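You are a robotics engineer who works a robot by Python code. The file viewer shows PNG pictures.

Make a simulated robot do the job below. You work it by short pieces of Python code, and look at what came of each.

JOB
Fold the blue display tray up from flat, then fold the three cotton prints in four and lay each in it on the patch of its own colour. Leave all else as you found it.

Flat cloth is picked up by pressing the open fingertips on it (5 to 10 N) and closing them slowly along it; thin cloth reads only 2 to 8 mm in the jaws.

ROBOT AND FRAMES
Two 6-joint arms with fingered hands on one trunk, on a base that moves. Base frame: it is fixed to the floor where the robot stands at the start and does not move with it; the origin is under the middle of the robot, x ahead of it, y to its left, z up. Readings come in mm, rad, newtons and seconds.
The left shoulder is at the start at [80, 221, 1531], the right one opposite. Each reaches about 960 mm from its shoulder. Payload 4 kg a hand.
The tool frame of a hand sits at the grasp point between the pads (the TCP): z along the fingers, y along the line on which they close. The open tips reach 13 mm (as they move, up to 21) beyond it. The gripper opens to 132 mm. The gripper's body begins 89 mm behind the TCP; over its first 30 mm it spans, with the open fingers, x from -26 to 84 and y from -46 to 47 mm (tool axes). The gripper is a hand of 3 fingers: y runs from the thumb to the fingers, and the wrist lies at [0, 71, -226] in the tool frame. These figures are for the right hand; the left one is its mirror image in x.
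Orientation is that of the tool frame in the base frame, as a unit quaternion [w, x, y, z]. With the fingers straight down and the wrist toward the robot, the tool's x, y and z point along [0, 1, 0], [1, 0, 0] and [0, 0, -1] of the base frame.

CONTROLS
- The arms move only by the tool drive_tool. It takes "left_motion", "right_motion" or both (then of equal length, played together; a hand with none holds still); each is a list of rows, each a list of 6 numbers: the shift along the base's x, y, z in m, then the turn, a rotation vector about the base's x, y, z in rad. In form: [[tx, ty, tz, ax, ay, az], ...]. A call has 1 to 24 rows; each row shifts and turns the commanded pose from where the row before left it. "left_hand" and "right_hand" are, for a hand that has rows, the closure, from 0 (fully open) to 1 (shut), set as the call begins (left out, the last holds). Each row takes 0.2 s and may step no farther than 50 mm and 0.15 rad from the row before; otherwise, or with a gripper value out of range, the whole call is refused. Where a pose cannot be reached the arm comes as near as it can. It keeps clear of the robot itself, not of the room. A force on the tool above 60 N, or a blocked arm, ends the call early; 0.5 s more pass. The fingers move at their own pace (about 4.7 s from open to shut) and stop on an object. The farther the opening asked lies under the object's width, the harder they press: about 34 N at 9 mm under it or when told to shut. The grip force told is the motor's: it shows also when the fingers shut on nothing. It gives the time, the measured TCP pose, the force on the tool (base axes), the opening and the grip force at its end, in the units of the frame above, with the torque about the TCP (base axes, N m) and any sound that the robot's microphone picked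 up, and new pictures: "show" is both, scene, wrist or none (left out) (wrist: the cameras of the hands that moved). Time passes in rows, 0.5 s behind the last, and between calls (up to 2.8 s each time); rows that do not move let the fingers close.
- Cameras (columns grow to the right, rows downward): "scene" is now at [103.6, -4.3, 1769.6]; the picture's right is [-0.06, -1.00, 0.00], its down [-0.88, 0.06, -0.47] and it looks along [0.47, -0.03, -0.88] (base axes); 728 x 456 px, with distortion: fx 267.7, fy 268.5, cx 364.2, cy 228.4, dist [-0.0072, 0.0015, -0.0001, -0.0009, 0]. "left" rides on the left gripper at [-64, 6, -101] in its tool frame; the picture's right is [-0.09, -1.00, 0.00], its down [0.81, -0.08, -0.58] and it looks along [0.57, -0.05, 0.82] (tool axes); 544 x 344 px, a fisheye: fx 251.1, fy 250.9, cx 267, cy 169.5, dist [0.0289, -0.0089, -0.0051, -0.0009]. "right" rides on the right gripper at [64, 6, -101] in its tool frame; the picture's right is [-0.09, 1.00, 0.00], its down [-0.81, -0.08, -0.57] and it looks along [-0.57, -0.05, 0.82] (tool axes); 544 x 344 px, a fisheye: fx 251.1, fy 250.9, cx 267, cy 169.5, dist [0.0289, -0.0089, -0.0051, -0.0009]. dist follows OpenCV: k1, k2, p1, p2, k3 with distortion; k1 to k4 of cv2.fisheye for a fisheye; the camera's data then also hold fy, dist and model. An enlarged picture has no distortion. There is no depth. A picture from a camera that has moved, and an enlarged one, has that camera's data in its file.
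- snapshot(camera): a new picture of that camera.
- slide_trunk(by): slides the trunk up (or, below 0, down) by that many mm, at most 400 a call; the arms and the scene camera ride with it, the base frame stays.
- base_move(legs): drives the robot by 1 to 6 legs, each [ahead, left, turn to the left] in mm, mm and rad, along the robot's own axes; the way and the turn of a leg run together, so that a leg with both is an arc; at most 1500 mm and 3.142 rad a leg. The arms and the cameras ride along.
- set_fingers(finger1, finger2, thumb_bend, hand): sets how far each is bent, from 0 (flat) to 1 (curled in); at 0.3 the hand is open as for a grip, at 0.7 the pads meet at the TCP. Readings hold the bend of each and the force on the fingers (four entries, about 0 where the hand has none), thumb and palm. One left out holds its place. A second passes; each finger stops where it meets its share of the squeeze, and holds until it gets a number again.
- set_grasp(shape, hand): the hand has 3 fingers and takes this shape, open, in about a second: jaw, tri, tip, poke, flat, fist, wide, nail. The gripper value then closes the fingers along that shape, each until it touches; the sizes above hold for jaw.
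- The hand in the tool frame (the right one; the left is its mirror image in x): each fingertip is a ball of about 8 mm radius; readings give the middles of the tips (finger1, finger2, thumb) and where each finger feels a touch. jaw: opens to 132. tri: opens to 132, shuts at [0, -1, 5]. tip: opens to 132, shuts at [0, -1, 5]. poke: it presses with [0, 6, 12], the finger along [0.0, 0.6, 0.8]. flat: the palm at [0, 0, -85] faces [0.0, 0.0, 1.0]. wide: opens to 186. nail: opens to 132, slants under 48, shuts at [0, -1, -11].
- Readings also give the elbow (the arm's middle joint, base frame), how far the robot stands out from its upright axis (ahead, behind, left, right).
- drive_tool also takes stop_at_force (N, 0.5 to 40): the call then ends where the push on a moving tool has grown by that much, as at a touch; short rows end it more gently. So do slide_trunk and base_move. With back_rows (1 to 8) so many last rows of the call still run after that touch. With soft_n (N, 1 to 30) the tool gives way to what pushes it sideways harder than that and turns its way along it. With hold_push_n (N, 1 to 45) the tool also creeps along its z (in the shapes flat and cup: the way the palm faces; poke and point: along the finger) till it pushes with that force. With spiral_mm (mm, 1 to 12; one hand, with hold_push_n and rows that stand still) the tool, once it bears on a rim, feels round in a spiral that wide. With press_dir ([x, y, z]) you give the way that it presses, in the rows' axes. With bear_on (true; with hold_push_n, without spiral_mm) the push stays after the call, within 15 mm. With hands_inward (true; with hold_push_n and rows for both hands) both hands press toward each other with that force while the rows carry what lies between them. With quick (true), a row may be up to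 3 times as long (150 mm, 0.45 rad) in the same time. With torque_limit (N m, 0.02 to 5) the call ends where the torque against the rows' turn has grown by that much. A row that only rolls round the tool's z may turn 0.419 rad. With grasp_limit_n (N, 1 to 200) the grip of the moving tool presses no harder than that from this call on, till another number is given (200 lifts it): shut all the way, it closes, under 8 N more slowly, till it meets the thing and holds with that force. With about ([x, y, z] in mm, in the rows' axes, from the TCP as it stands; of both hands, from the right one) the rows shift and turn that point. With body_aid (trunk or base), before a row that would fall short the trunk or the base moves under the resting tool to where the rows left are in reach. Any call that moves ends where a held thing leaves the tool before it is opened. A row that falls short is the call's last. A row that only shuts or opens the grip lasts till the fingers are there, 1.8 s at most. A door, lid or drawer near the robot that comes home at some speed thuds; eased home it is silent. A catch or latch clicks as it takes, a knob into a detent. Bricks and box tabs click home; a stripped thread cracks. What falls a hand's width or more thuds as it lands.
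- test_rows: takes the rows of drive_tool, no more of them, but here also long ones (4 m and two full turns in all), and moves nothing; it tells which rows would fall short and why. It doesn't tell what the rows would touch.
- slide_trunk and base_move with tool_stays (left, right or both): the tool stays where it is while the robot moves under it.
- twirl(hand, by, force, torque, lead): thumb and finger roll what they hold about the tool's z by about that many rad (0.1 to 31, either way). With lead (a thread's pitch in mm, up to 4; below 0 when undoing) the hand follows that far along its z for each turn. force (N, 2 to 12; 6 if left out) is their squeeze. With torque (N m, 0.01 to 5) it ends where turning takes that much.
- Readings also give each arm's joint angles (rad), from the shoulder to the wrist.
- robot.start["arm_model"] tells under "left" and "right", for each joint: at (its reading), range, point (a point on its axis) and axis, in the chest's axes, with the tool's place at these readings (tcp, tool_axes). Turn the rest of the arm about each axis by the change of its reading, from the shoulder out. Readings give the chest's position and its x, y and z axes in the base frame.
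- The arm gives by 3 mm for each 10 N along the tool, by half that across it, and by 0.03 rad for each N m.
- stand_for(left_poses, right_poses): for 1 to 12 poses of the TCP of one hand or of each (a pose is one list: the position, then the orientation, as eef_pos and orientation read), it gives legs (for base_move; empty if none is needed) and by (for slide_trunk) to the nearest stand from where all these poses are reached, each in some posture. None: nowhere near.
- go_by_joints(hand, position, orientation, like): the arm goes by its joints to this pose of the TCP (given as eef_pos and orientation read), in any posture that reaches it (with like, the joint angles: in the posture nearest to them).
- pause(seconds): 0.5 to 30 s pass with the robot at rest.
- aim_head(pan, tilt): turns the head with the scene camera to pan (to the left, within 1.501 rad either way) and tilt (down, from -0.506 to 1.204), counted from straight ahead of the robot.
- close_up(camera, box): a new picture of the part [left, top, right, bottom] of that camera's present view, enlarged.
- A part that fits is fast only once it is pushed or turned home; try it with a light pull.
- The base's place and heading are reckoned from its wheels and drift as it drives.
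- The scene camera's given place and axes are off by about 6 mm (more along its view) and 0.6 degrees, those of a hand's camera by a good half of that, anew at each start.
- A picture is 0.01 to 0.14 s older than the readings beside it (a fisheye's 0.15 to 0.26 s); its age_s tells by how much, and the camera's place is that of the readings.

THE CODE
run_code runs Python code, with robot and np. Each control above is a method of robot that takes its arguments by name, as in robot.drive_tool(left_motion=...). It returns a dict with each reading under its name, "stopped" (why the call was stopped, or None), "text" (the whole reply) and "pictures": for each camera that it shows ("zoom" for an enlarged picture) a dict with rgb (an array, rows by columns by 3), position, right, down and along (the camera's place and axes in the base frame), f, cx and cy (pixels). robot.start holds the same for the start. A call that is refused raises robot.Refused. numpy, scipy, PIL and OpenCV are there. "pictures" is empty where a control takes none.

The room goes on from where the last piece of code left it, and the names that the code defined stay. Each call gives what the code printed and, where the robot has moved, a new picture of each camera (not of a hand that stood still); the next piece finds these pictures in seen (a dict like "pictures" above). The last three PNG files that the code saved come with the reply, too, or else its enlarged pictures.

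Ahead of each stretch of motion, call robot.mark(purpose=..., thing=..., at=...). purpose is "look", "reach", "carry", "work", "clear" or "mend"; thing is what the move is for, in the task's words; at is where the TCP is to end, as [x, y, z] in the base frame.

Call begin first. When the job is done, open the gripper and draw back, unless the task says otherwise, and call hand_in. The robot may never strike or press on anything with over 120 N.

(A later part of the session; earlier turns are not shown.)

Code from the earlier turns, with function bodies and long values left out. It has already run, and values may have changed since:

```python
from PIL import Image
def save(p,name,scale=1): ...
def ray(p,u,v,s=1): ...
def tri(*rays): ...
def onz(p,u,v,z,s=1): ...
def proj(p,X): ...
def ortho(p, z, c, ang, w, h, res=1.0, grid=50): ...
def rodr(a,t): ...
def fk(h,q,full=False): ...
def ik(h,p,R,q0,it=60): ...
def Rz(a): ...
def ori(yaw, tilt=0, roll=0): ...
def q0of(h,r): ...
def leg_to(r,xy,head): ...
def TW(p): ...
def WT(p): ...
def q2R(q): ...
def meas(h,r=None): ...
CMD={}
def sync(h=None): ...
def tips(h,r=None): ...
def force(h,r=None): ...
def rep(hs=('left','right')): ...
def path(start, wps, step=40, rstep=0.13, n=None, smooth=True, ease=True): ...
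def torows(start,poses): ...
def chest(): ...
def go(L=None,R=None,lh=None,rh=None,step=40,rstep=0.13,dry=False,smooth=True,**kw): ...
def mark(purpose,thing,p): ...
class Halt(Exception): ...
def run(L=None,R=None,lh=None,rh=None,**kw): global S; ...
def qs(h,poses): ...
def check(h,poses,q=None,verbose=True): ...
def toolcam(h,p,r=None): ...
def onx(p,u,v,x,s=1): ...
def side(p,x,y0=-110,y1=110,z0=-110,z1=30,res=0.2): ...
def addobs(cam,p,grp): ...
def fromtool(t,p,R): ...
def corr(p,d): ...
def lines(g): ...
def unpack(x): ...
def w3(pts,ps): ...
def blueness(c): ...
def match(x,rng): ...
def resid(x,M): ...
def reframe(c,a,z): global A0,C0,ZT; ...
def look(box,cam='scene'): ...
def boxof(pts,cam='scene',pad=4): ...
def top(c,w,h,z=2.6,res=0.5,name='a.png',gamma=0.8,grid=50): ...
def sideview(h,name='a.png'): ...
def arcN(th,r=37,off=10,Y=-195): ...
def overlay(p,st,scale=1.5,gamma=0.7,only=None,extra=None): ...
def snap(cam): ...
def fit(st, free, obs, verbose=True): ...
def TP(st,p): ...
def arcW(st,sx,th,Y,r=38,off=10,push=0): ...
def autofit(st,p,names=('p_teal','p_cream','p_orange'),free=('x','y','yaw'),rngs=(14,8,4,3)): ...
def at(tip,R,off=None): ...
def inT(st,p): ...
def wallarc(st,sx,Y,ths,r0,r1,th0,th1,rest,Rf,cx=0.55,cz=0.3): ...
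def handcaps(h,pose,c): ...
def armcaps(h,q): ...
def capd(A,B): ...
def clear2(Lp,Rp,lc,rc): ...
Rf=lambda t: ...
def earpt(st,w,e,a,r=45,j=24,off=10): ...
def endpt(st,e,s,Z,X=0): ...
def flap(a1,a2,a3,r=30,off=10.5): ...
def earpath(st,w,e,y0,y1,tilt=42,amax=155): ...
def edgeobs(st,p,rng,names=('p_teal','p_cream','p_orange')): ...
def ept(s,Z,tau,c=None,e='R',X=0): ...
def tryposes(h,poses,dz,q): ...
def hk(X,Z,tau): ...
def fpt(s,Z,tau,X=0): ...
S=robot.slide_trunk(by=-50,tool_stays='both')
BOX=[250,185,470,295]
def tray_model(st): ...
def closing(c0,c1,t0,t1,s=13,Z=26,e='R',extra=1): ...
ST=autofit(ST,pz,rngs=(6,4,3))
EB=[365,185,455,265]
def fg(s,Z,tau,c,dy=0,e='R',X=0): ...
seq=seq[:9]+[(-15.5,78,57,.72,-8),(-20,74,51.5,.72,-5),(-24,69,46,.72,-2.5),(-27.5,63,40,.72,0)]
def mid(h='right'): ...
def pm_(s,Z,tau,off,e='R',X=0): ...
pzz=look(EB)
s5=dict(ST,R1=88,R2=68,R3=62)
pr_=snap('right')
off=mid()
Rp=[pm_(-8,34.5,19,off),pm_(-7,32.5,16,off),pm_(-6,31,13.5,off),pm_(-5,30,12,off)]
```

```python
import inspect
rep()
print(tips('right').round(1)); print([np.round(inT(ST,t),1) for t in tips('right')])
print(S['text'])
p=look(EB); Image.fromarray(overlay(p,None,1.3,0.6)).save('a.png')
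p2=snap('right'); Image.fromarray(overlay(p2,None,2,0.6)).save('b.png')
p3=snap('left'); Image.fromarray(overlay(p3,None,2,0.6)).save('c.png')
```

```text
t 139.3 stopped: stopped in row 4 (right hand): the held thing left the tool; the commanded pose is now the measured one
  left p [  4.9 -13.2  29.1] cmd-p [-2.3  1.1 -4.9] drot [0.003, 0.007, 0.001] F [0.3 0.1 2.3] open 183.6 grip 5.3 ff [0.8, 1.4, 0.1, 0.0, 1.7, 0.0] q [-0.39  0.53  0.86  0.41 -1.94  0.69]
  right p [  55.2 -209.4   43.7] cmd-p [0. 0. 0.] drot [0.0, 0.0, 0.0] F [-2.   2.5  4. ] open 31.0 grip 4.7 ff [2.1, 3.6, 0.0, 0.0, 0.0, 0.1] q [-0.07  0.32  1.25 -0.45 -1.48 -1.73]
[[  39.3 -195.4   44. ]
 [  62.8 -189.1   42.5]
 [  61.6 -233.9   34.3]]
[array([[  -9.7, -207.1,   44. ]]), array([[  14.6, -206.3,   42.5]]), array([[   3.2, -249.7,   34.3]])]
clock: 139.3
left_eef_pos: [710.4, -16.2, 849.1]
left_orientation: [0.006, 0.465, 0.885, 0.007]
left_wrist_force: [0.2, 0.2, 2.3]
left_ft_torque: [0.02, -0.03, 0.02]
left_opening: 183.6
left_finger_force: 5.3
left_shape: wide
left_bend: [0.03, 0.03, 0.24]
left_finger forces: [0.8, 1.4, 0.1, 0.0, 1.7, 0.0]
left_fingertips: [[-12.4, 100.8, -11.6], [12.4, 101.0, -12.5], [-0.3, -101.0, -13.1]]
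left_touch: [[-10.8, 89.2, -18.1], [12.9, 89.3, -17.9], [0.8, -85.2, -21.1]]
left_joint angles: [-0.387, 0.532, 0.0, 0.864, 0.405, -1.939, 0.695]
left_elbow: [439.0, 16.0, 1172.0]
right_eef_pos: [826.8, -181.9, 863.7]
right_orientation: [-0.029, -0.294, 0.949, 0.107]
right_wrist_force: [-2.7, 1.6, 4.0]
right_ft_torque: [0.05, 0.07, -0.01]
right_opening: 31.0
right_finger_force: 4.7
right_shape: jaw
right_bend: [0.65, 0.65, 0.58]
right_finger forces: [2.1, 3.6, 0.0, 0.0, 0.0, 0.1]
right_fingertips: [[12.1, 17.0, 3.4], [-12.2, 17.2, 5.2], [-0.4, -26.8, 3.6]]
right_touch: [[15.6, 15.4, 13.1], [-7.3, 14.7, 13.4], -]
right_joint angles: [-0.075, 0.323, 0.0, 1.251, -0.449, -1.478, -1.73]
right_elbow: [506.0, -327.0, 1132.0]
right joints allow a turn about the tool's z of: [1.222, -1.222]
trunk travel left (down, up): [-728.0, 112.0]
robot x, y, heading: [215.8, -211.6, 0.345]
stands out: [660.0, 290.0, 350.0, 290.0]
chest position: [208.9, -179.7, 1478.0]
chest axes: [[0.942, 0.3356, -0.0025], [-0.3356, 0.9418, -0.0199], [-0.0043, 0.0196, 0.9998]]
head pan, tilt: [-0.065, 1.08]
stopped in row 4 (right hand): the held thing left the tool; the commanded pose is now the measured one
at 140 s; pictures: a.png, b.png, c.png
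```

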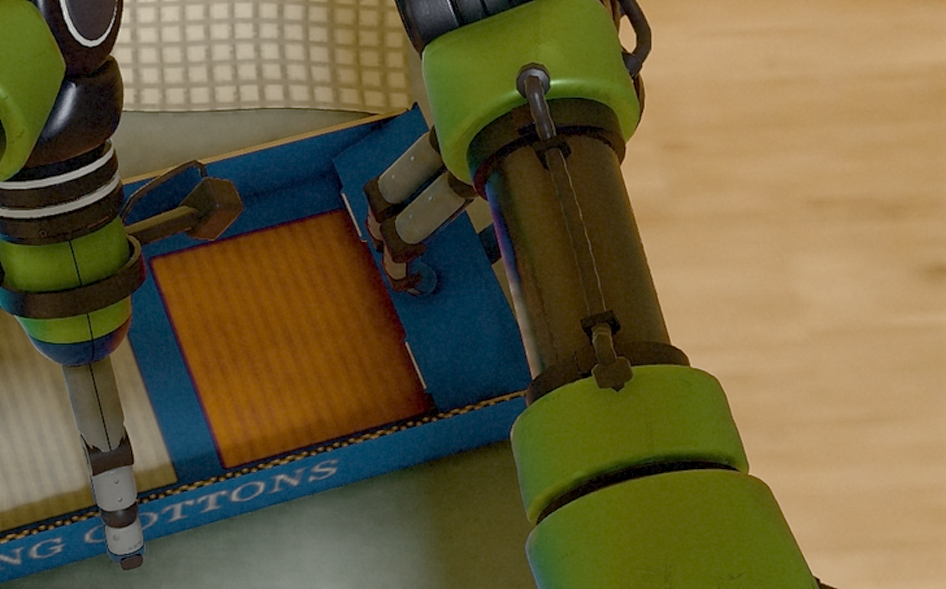

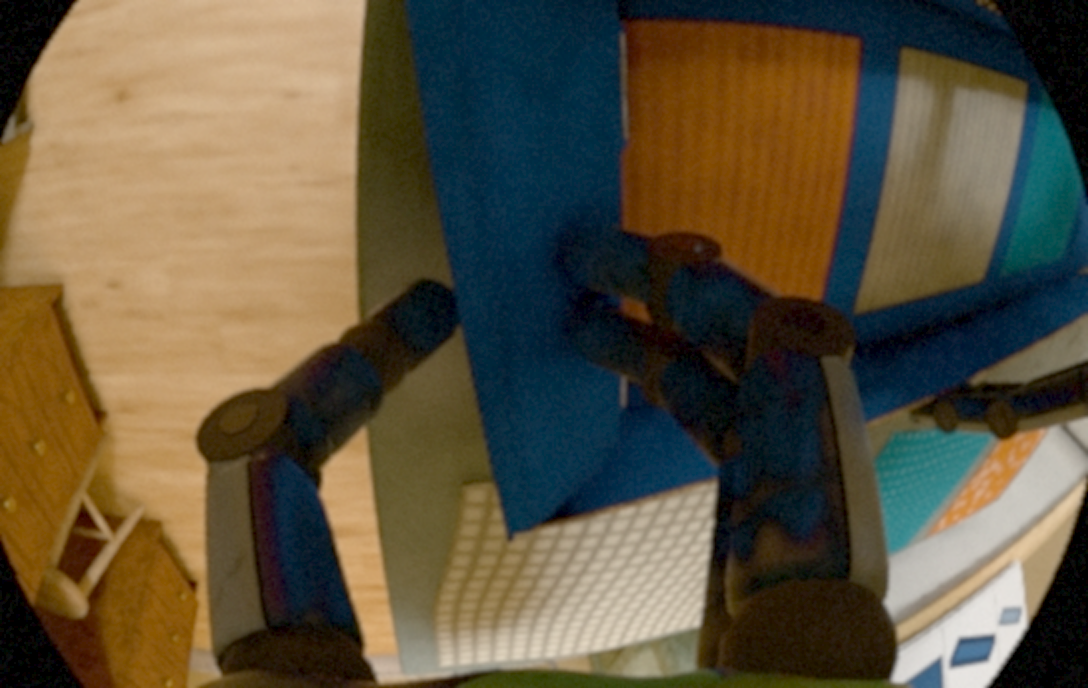

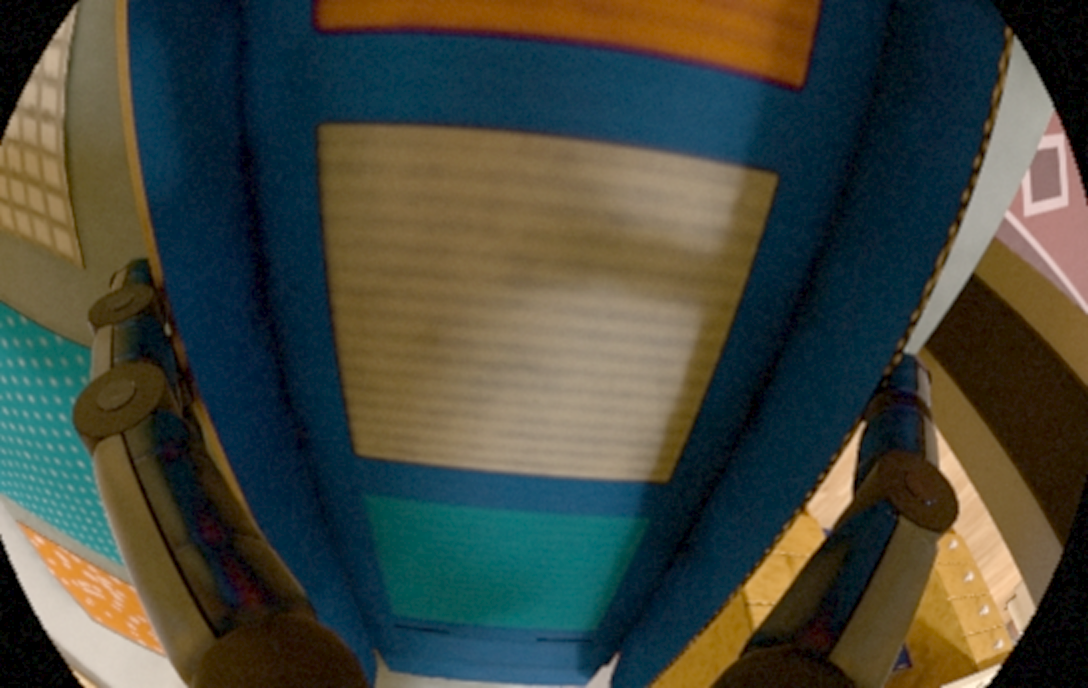

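```python
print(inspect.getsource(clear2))
R1=ori(90+ST['yaw'],10)
thumb=np.array(S['right_fingertips'][2])
tgt=at(endpt(ST,'R',12.5,24.5,3),R1,thumb)
print(tgt[0], CMD['right'][0], clear2(CMD['left'],tgt,0.085,0.85), clear2(CMD['left'],CMD['right'],0.085,0.85))
print([inT(ST,tgt[0]+R1@np.array(t)).round(1) for t in S['right_fingertips']])
go(R=[tgt],step=4,dry=True)
```

```text
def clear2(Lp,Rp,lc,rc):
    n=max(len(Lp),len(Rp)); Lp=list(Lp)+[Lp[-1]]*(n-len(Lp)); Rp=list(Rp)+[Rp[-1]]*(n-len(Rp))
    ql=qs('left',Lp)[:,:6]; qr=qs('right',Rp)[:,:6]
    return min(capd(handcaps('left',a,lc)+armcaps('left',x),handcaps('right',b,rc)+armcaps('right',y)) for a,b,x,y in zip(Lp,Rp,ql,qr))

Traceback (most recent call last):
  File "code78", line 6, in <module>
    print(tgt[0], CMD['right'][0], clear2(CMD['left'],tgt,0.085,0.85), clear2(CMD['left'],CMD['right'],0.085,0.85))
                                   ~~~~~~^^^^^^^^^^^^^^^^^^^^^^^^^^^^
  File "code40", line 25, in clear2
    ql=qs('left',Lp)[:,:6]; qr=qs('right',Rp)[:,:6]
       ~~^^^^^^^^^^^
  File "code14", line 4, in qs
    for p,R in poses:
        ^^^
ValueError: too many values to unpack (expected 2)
at 140 s; pictures: none, as the robot has not moved
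```

```python
cl=clear2([CMD['left']],[tgt],0.085,0.85); print(tgt[0], CMD['right'][0], cl, clear2([CMD['left']],[CMD['right']],0.085,0.85))
print([inT(ST,tgt[0]+R1@np.array(t)).round(1) for t in S['right_fingertips']])
def sz(h,e='R'):
    out=[]
    for t in tips(h):
        q=inT(ST,t)[0]; out.append((round(float((-q[1] if e=='R' else q[1])-235.5),1),round(float(q[2]),1),round(float(q[0]),1)))
    return out
if cl>5:
    mark('work','right inner wall of the tray',tgt[0])
    try: go(R=[tgt],step=3,rh=0.89)
    except Halt as e: print(e)
    rep(); print(sz('right'))
    p=look(EB); Image.fromarray(overlay(p,None,1.3,0.6)).save('a.png')
    p2=snap('right'); Image.fromarray(overlay(p2,None,2,0.6)).save('b.png')
```

```text
[  54.75 -207.37   32.7 ] [  55.17 -209.41   43.7 ] (56.7, 'wrist/wrist') (71.5, 'wrist/wrist')
[array([[  -9.5, -204.9,   32.3]]), array([[  14.8, -204.4,   30.6]]), array([[   3. , -248. ,   24.5]])]
Traceback (most recent call last):
  File "code79", line 9, in <module>
    if cl>5:
       ^^^^
TypeError: '>' not supported between instances of 'tuple' and 'int'
at 140 s; pictures: none, as the robot has not moved
```

```python
mark('work','right inner wall of the tray',tgt[0])
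try: go(R=[tgt],step=3,rh=0.89)
except Halt as e: print(e)
rep(); print(sz('right'))
p=look(EB); Image.fromarray(overlay(p,None,1.3,0.6)).save('a.png')
p2=snap('right'); Image.fromarray(overlay(p2,None,2,0.6)).save('b.png')
```

```text
t 141.2 stopped: None
  left p [  4.4 -13.3  29.4] cmd-p [-1.8  1.1 -5.2] drot [0.003, 0.007, 0.001] F [ 1.7 -1.6  4. ] open 180.2 grip 5.0 ff [3.5, 2.4, 0.0, 0.1, 5.2, 0.0] q [-0.39  0.54  0.85  0.41 -1.94  0.69]
  right p [  55.3 -206.3   36.5] cmd-p [-0.5 -1.1 -3.8] drot [-0.007, 0.006, -0.003] F [-2.   3.8 12.5] open 31.4 grip 5.0 ff [5.5, 7.2, 0.0, 0.1, 0.6, 0.0] q [-0.1   0.33  1.22 -0.49 -1.46 -1.69]
[(-31.5, 36.1, -8.8), (-31.8, 35.5, 15.9), (11.5, 28.2, 3.9)]
at 141 s; pictures: scene, right, a.png, b.png
```

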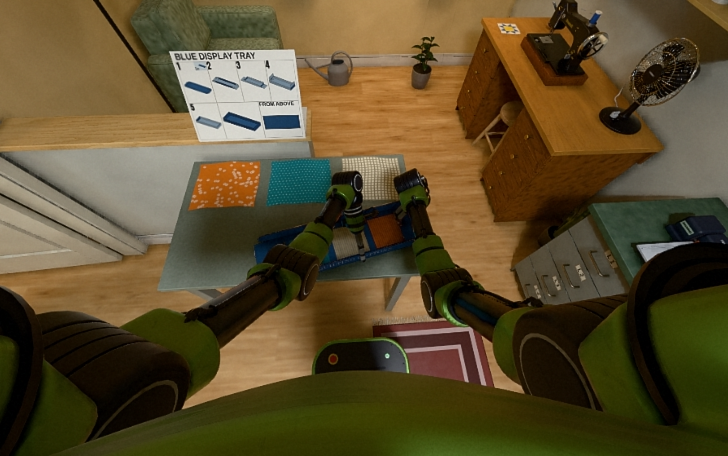

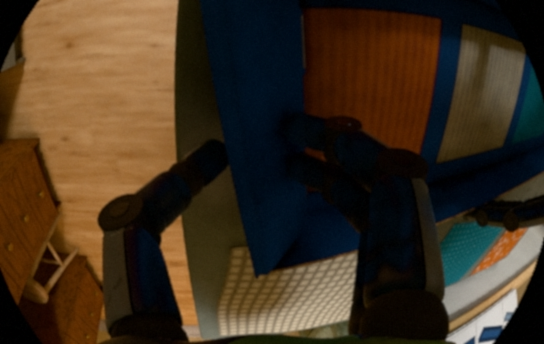

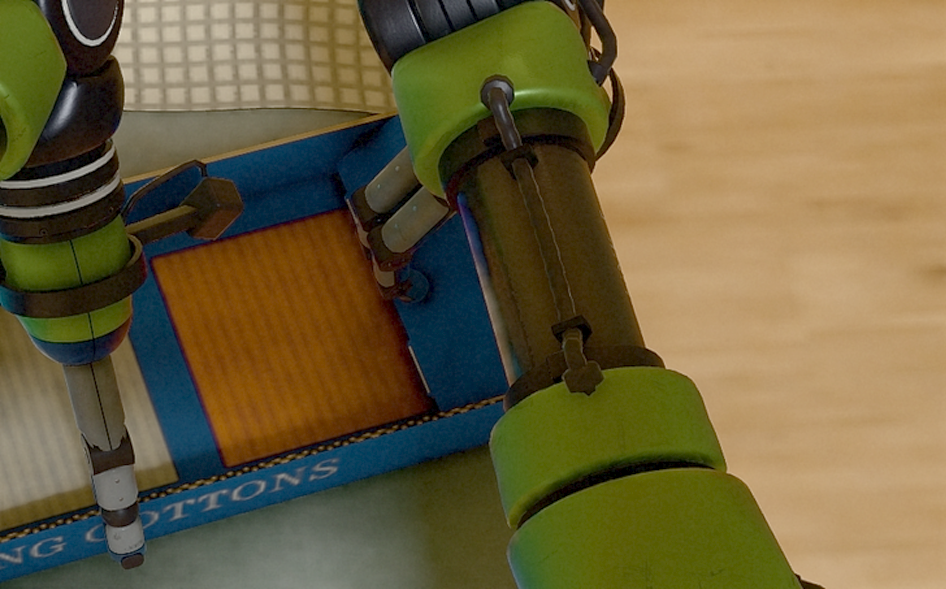

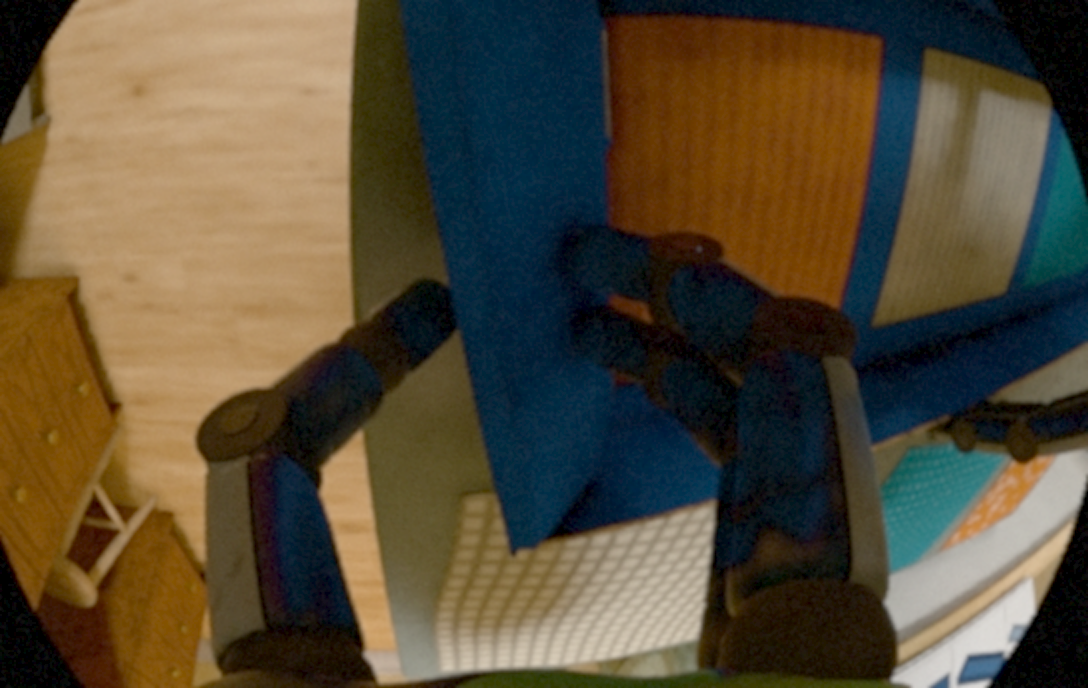

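```python
p=look([385,195,425,225]); Image.fromarray(overlay(p,None,1.3,0.5)).save('a.png')
p1=look([390,222,430,252]); Image.fromarray(overlay(p1,None,1.3,0.5)).save('b.png')
p2=look([220,170,400,300],'right'); Image.fromarray(overlay(p2,None,1.6,0.45)).save('c.png')
```

```text
at 141 s; pictures: a.png, b.png, c.png
```

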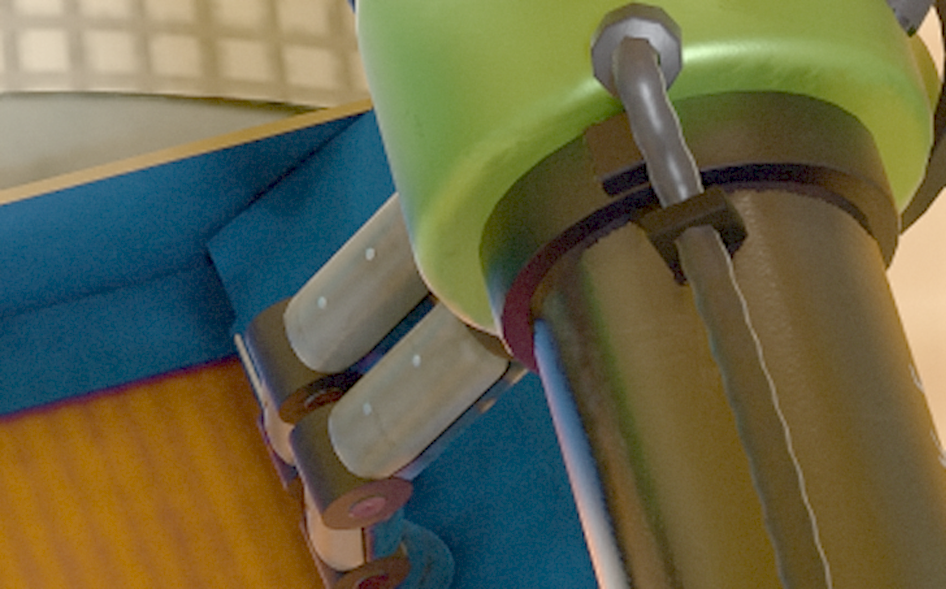

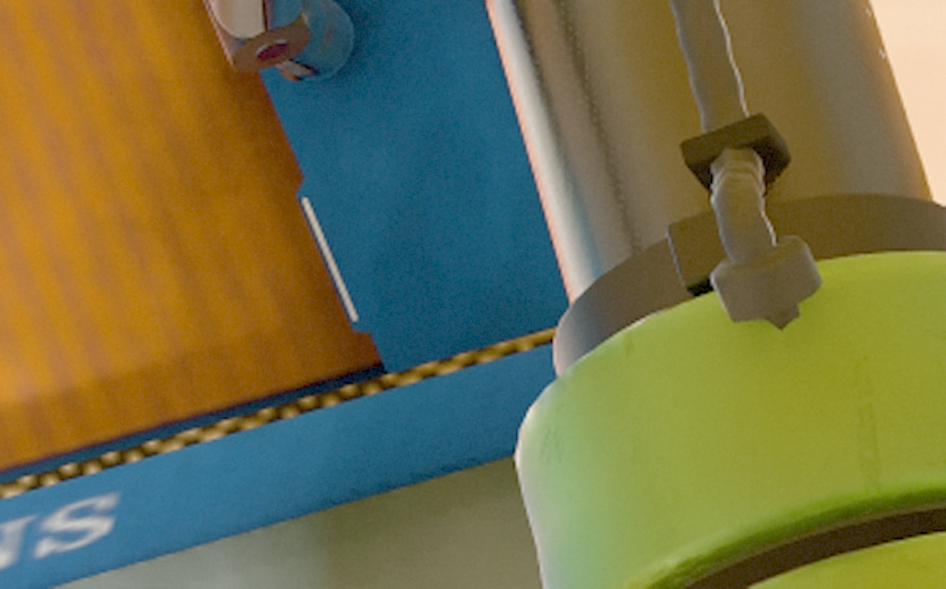

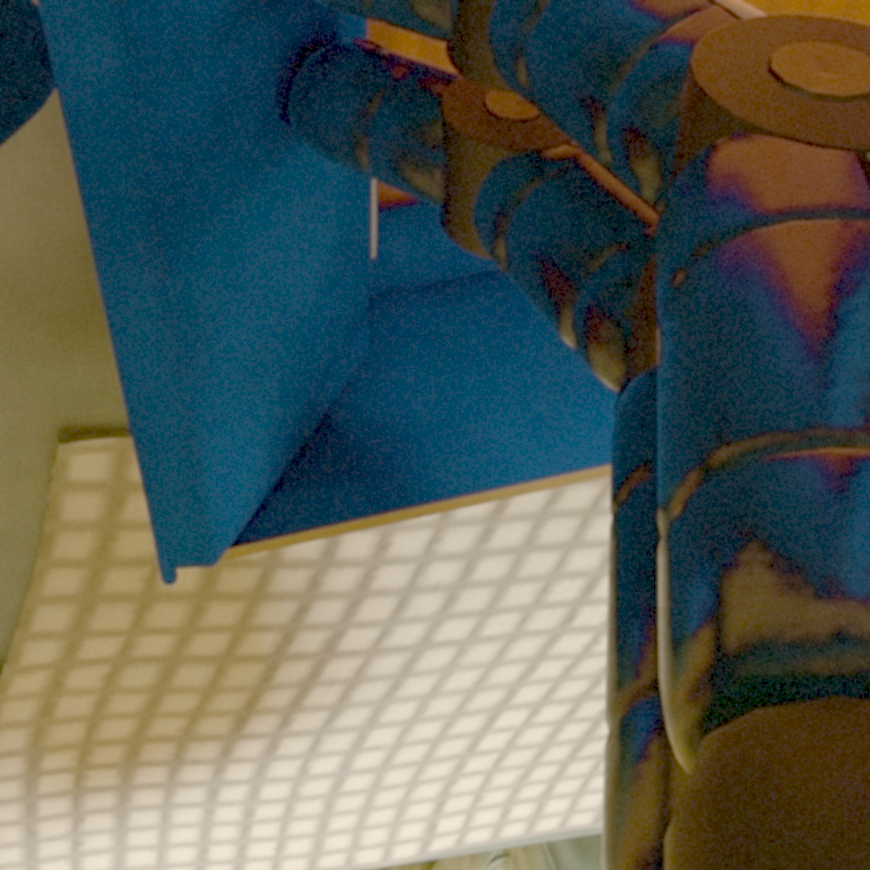

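```python
obs=[(p,1.3,'R3',1,(207,245)),(p,1.3,'Rtab1',2,(238,335)),(p1,1.3,'Rtab-1',1,(306,198)),(p1,1.3,'Rtab-1',2,(355,320)),
(p2,1.6,'R1',1,(170,578)),(p2,1.6,'R3',0,(216,560)),(p2,1.6,'R3',1,(372,335)),(p2,1.6,'Rtab1',2,(374,258))]
pt=look(BOX); st=autofit(ST,pt)
st=fit(st,['R1','R2','R3'],obs); print(st)
pw=snap('right')
Image.fromarray(overlay(pw,st,2,0.5)).save('a.png'); Image.fromarray(overlay(look(EB),st,1.3,0.5)).save('b.png')
m=tray_model(st)
for n in ('R1','R2','R3'): print(n,[np.round(inT(st,v)[0],1).tolist() for v in m[n][:2]])
```

```text
{'x': -2.7, 'y': 6.1, 'yaw': 13.1} rms 0.49 max 1.0
edge points 18
{'R1': 89.7, 'R2': 50.3, 'R3': 80.3} rms 1.22 max 2.6
{'x': -2.7, 'y': 6.1, 'N': 88, 'z': 0, 'yaw': 13.1, 'roll': 0, 'pitch': 0, 'NR': 86, 'NL': -6, 'F': 88, 'FR': 86, 'R1': 89.7, 'R2': 50.3, 'R3': 80.3}
R1 [[88.0, -236.5, 1.3], [88.0, -236.8, 50.3]]
R2 [[84.5, -236.8, 50.3], [84.5, -231.8, 54.5]]
R3 [[84.5, -231.8, 54.5], [81.0, -196.3, 24.4]]
at 141 s; pictures: a.png, b.png
```

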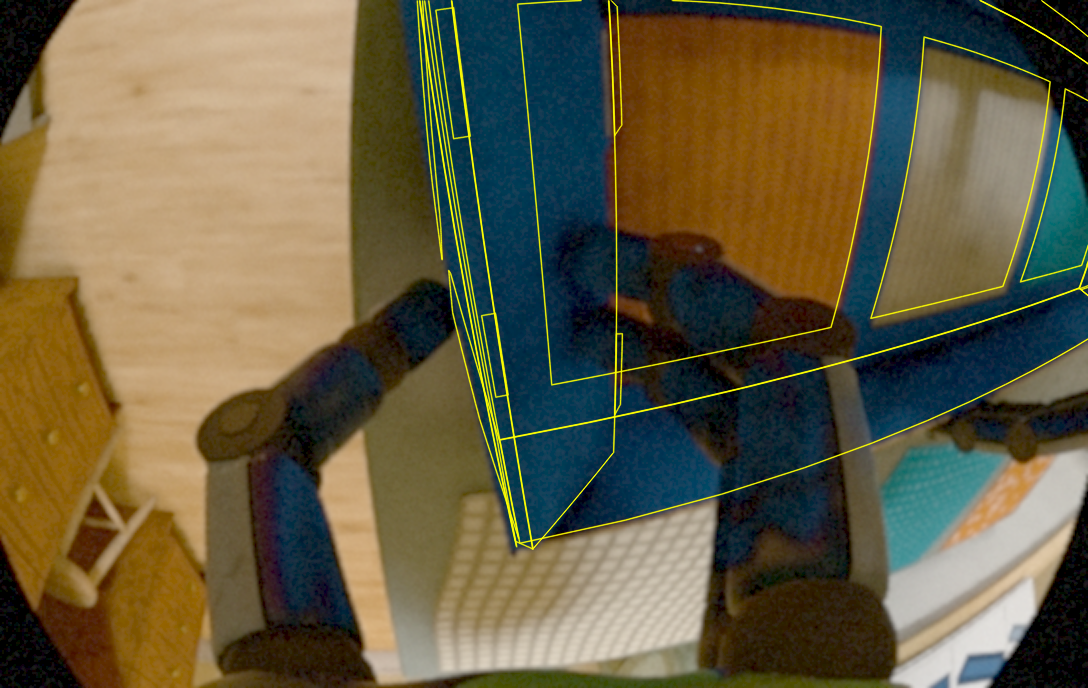

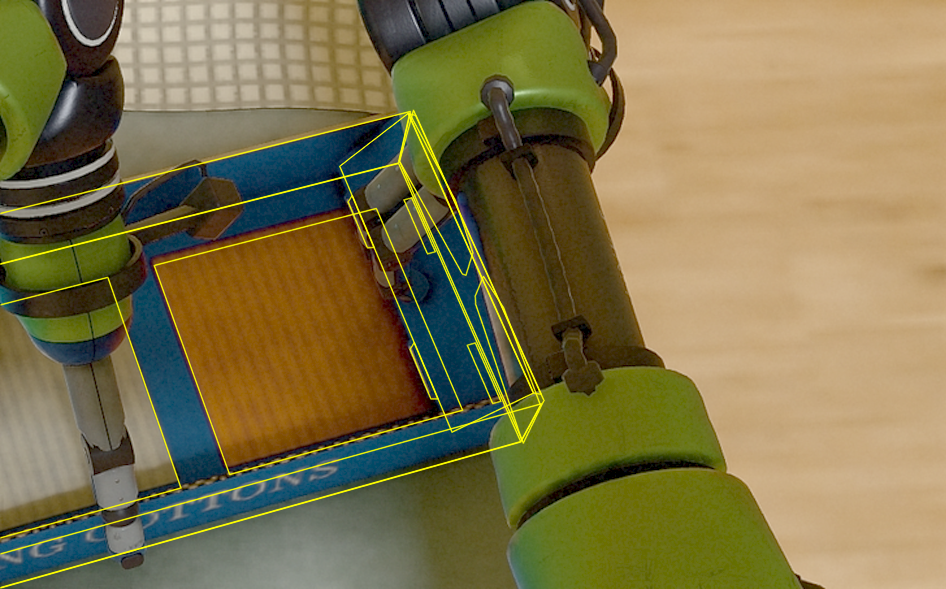

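```python
pl=snap('left'); pw=snap('right')
s1=autofit(ST,pl); s2=autofit(ST,pw); 
pt=look([300,190,440,278]); s3=autofit(ST,pt)
st=dict(ST); st.update(R1=90,R2=50,R3=80)
Image.fromarray(overlay(pl,st,2,0.5)).save('a.png'); Image.fromarray(overlay(pw,st,2,0.5)).save('b.png'); Image.fromarray(overlay(pt,st,1.6,0.5)).save('c.png')
print(S['left_touch'],S['left_fingertips'],S['right_touch'])
```

```text
{'x': 1.3, 'y': 6.9, 'yaw': 13.3} rms 0.61 max 1.2
edge points 37
{'x': 6.5, 'y': 11.5, 'yaw': 16.7} rms 0.39 max 0.9
edge points 10
{'x': 1.5, 'y': 7.0, 'yaw': 12.9} rms 0.13 max 0.3
edge points 11
[[-11.1, 88.1, -18.3], [11.2, 89.0, -18.6], [-0.7, -84.9, -20.8]] [[-11.5, 98.6, -10.9], [11.7, 100.0, -11.0], [0.2, -98.5, -11.7]] [[12.8, 14.9, 11.4], [-10.7, 14.9, 12.8], [-0.9, -19.3, 5.0]]
at 141 s; pictures: a.png, b.png, c.png
```

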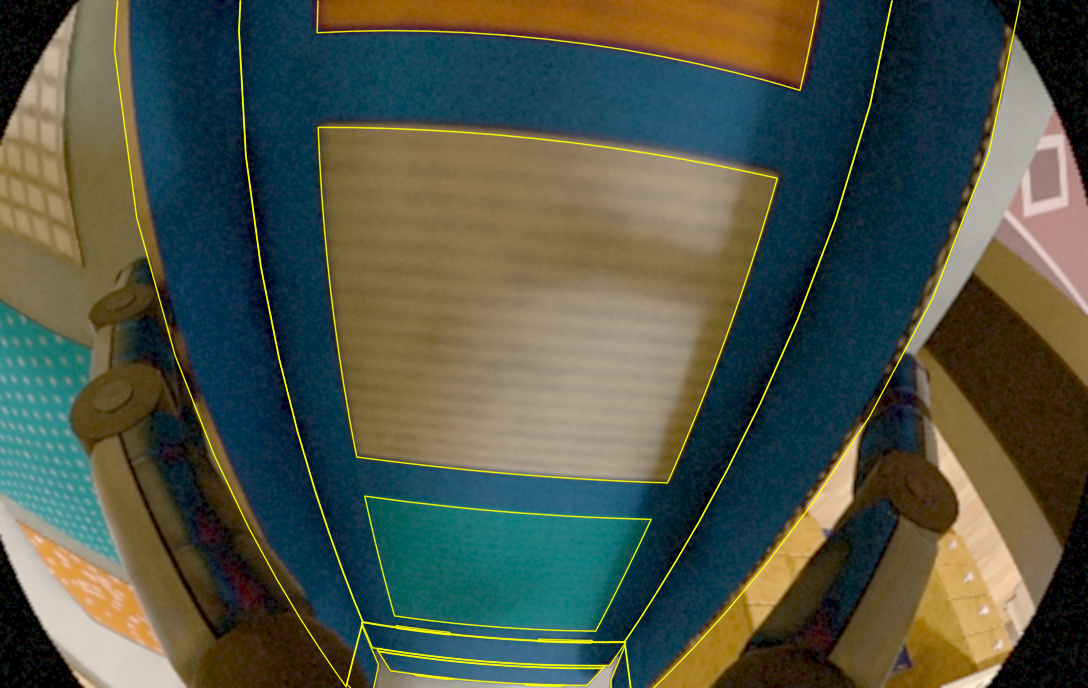

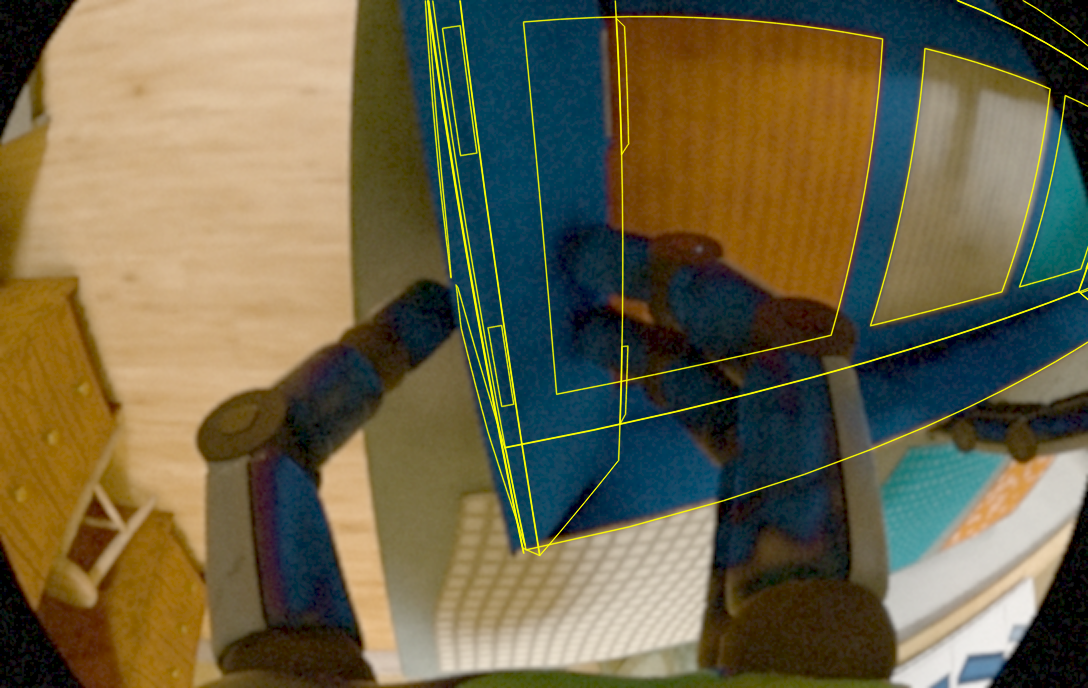

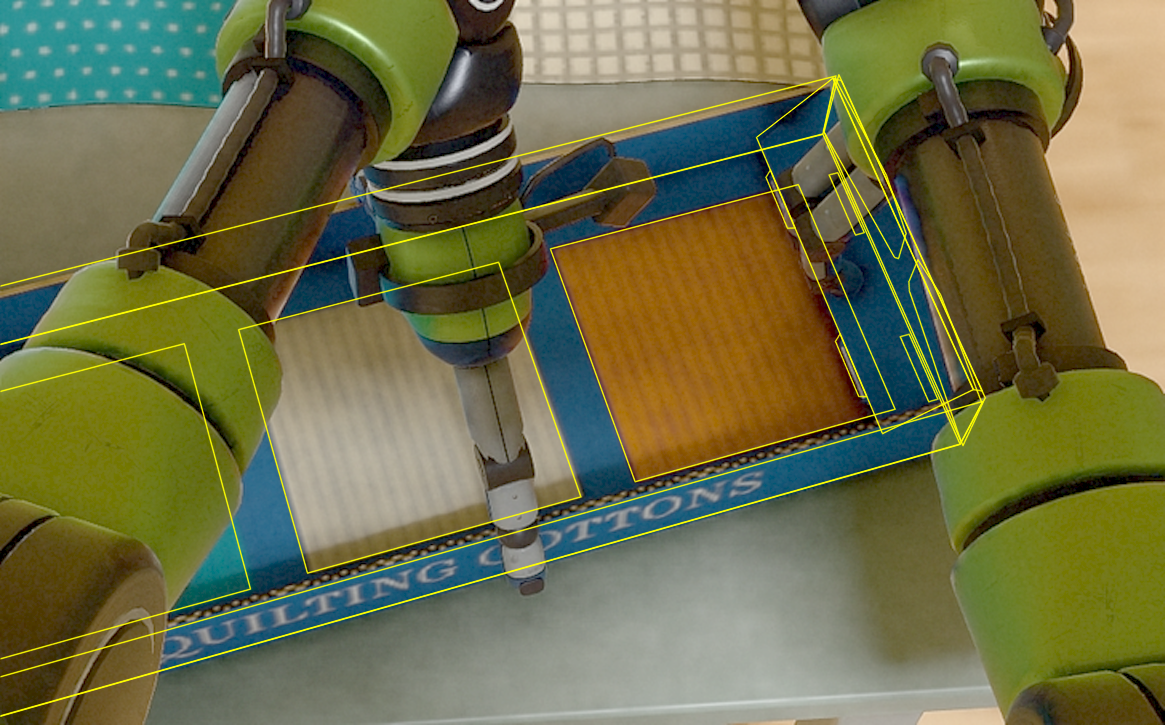

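```python
ST.update(x=1.3,y=7.2,yaw=13.2)
mark('work','long walls of the tray',CMD['left'][0])
try: run(L=[CMD['left']]*3,lh=0.0)
except Halt as e: print(e)
rep(); print(sz('right')); print(S['left_touch'])
st=dict(ST); st.update(R1=90,R2=50,R3=80,N=90,F=90)
pt=look([300,190,440,278]); Image.fromarray(overlay(pt,st,1.6,0.5)).save('c.png'); pw=snap('right'); Image.fromarray(overlay(pw,st,2,0.5)).save('b.png')
```

```text
t 143.0 stopped: None
  >> left_mean force: [1.12, 0.31, 0.73]
  >> right_mean force: [-3.05, 2.23, 12.39]
  left p [  3.4 -13.9  30.5] cmd-p [-0.8  1.8 -6.3] drot [0.004, 0.005, 0.003] F [ 0.5 -0.2  0.6] open 184.3 grip 0.0 ff [0.1, 0.1, 0.0, 0.0, 0.0, 0.0] q [-0.39  0.53  0.86  0.41 -1.94  0.7 ]
  right p [  55.3 -206.5   36.2] cmd-p [-0.6 -0.9 -3.5] drot [-0.007, 0.006, -0.003] F [-1.6  3.3 11.8] open 31.4 grip 5.0 ff [4.7, 6.8, 0.1, 0.1, 0.5, 0.1] q [-0.1   0.33  1.22 -0.49 -1.46 -1.69]
[(-32.4, 35.8, -8.4), (-32.8, 35.2, 16.3), (10.6, 27.9, 4.4)]
Traceback (most recent call last):
  File "code84", line 6, in <module>
    rep(); print(sz('right')); print(S['left_touch'])
                                     ~^^^^^^^^^^^^^^
KeyError: 'left_touch'
at 143 s; pictures: scene, left
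```

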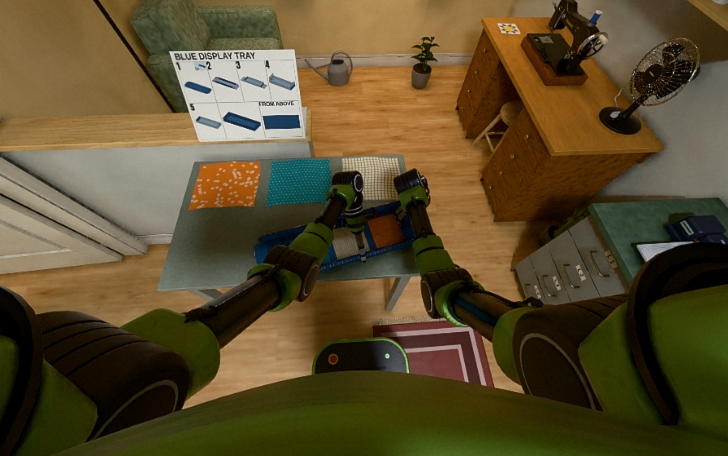

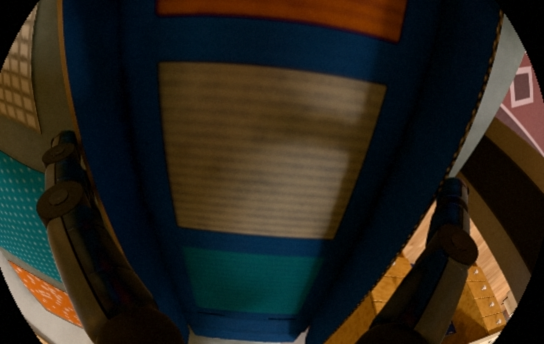

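```python
sync('left')
p0,R0=CMD['right']
out=endpt(ST,'R',1,0)-endpt(ST,'R',0,0); out=np.ravel(out)
tgt=(p0+out*10+np.array([0,0,2.5]),R0)
mark('work','right inner wall of the tray',tgt[0])
P=path(CMD['right'],[tgt],n=5,ease=False)
try: run(R=P+[P[-1]]*2,rh=1.0,grasp_limit_n=15)
except Halt as e: print(e)
rep(); print(sz('right'),S['right_bend'],S['right_fingertips'],S.get('right_touch'))
pt=look([300,190,440,278]); Image.fromarray(overlay(pt,None,1.6,0.5)).save('c.png'); pw=snap('right'); Image.fromarray(overlay(pw,None,2,0.5)).save('b.png')
```

```text
t 144.7 stopped: None
  >> left_mean force: [0.69, -0.51, 0.86]
  >> right_mean force: [-2.05, 3.88, 6.61]
  left p [  3.9 -14.1  30.5] cmd-p [-0.5  0.2  0. ] drot [0.0, 0.0, 0.0] F [ 0.5 -0.5  0.6] open 185.8 grip 0.0 ff [0.3, 0.3, 0.1, 0.0, 0.1, 0.0] q [-0.39  0.53  0.87  0.41 -1.94  0.7 ]
  right p [  57.1 -216.2   36.5] cmd-p [-0.  -0.9 -1.3] drot [-0.005, 0.004, -0.003] F [-0.1  4.4  6.5] open 31.2 grip 4.5 ff [3.2, 4.6, 0.1, 0.0, 0.2, 0.0] q [-0.08  0.33  1.22 -0.5  -1.45 -1.7 ]
[(-22.5, 36.1, -8.9), (-22.6, 35.0, 14.1), (20.5, 28.2, 3.8)] [0.65, 0.65, 0.58] [[12.1, 17.0, 3.4], [-10.9, 16.8, 4.6], [-0.4, -26.8, 3.6]] [[10.9, 13.5, 9.7], [-11.6, 13.8, 9.6], None]
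at 145 s; pictures: scene, right, c.png, b.png
```

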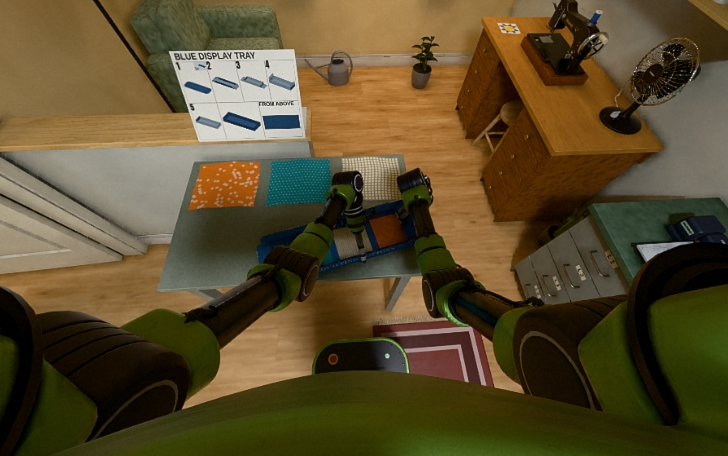

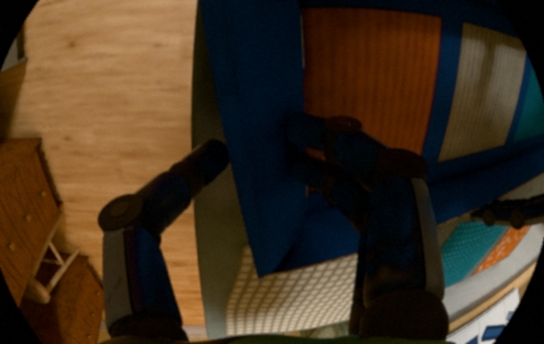

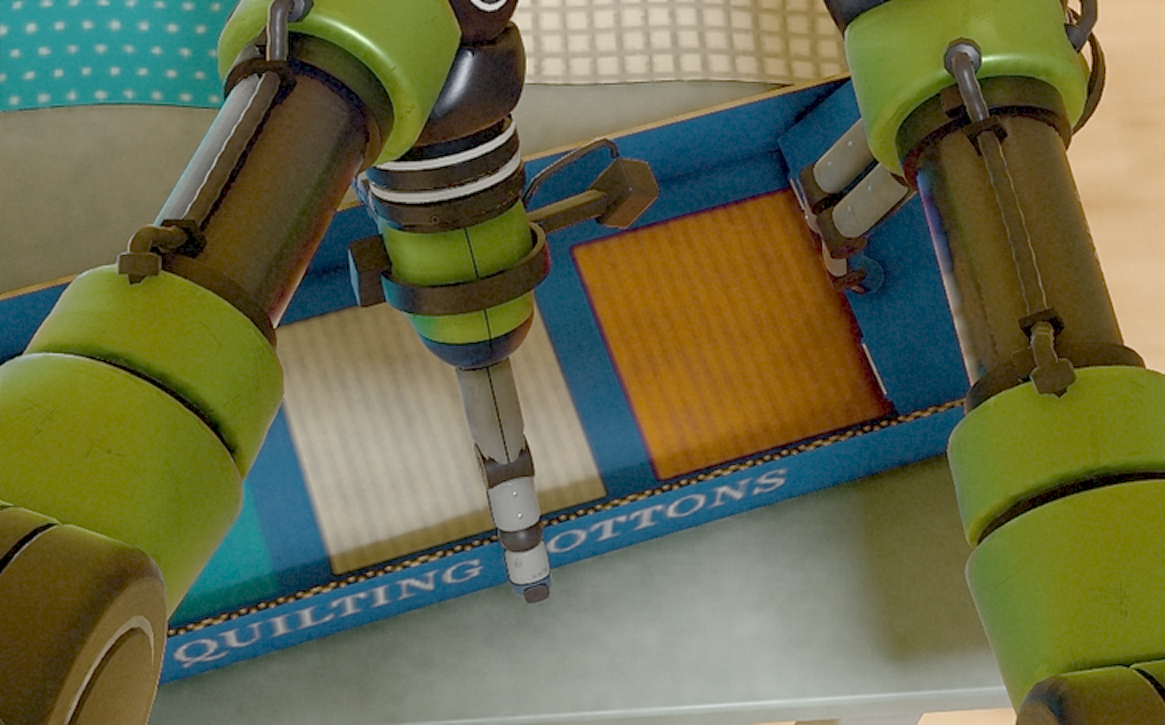

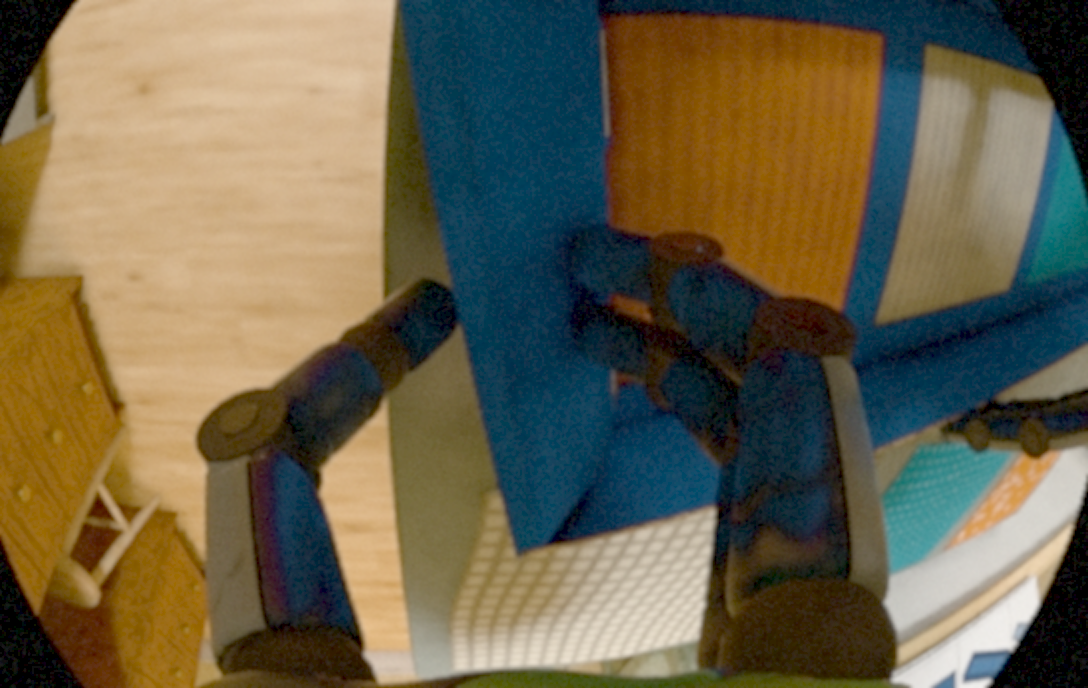

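```python
mark('work','right inner wall of the tray',CMD['right'][0])
S=robot.set_fingers(thumb_bend=0.65,hand='right')
rep(); print(sz('right'),S['right_bend'],S['right_fingertips'],S.get('right_touch'))
pt=look([300,190,440,278]); pw=snap('right'); pl=snap('left'); s1=autofit(ST,pl)
Image.fromarray(overlay(pt,None,1.6,0.5)).save('c.png');  Image.fromarray(overlay(pw,None,2,0.5)).save('b.png')
```

```text
t 146.1 stopped: None
  >> left_mean force: [0.36, -0.09, 0.94]
  >> right_mean force: [0.27, 0.87, 7.53]
  left p [  3.8 -14.3  30.3] cmd-p [-0.4  0.4  0.2] drot [-0.001, 0.001, -0.0] F [ 0.9 -0.   1.1] open 185.5 grip 0.0 ff [0.9, 0.3, 0.0, 0.0, 0.1, 0.1] q [-0.39  0.53  0.87  0.41 -1.94  0.7 ]
  right p [  57.6 -218.7   37.3] cmd-p [-0.5  1.5 -2.1] drot [0.003, 0.005, -0.0] F [ 0.7 -1.5  7.7] open 28.3 grip 8.9 ff [4.3, 4.7, 0.0, 0.0, 9.4, 0.0] q [-0.08  0.33  1.22 -0.5  -1.46 -1.7 ]
[(-22.7, 34.7, -8.7), (-22.5, 35.9, 14.5), (18.5, 27.7, 3.2)] [0.63, 0.63, 0.64] [[11.9, 19.2, 5.9], [-11.3, 19.2, 4.8], [0.1, -22.6, 5.9]] [[10.4, 16.1, 9.8], [-12.0, 16.3, 11.1], [0.1, -15.7, 6.8]]
{'x': 0.6, 'y': -2.6, 'yaw': 13.9} rms 0.6 max 1.5
edge points 33
at 146 s; pictures: scene, c.png, b.png
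```

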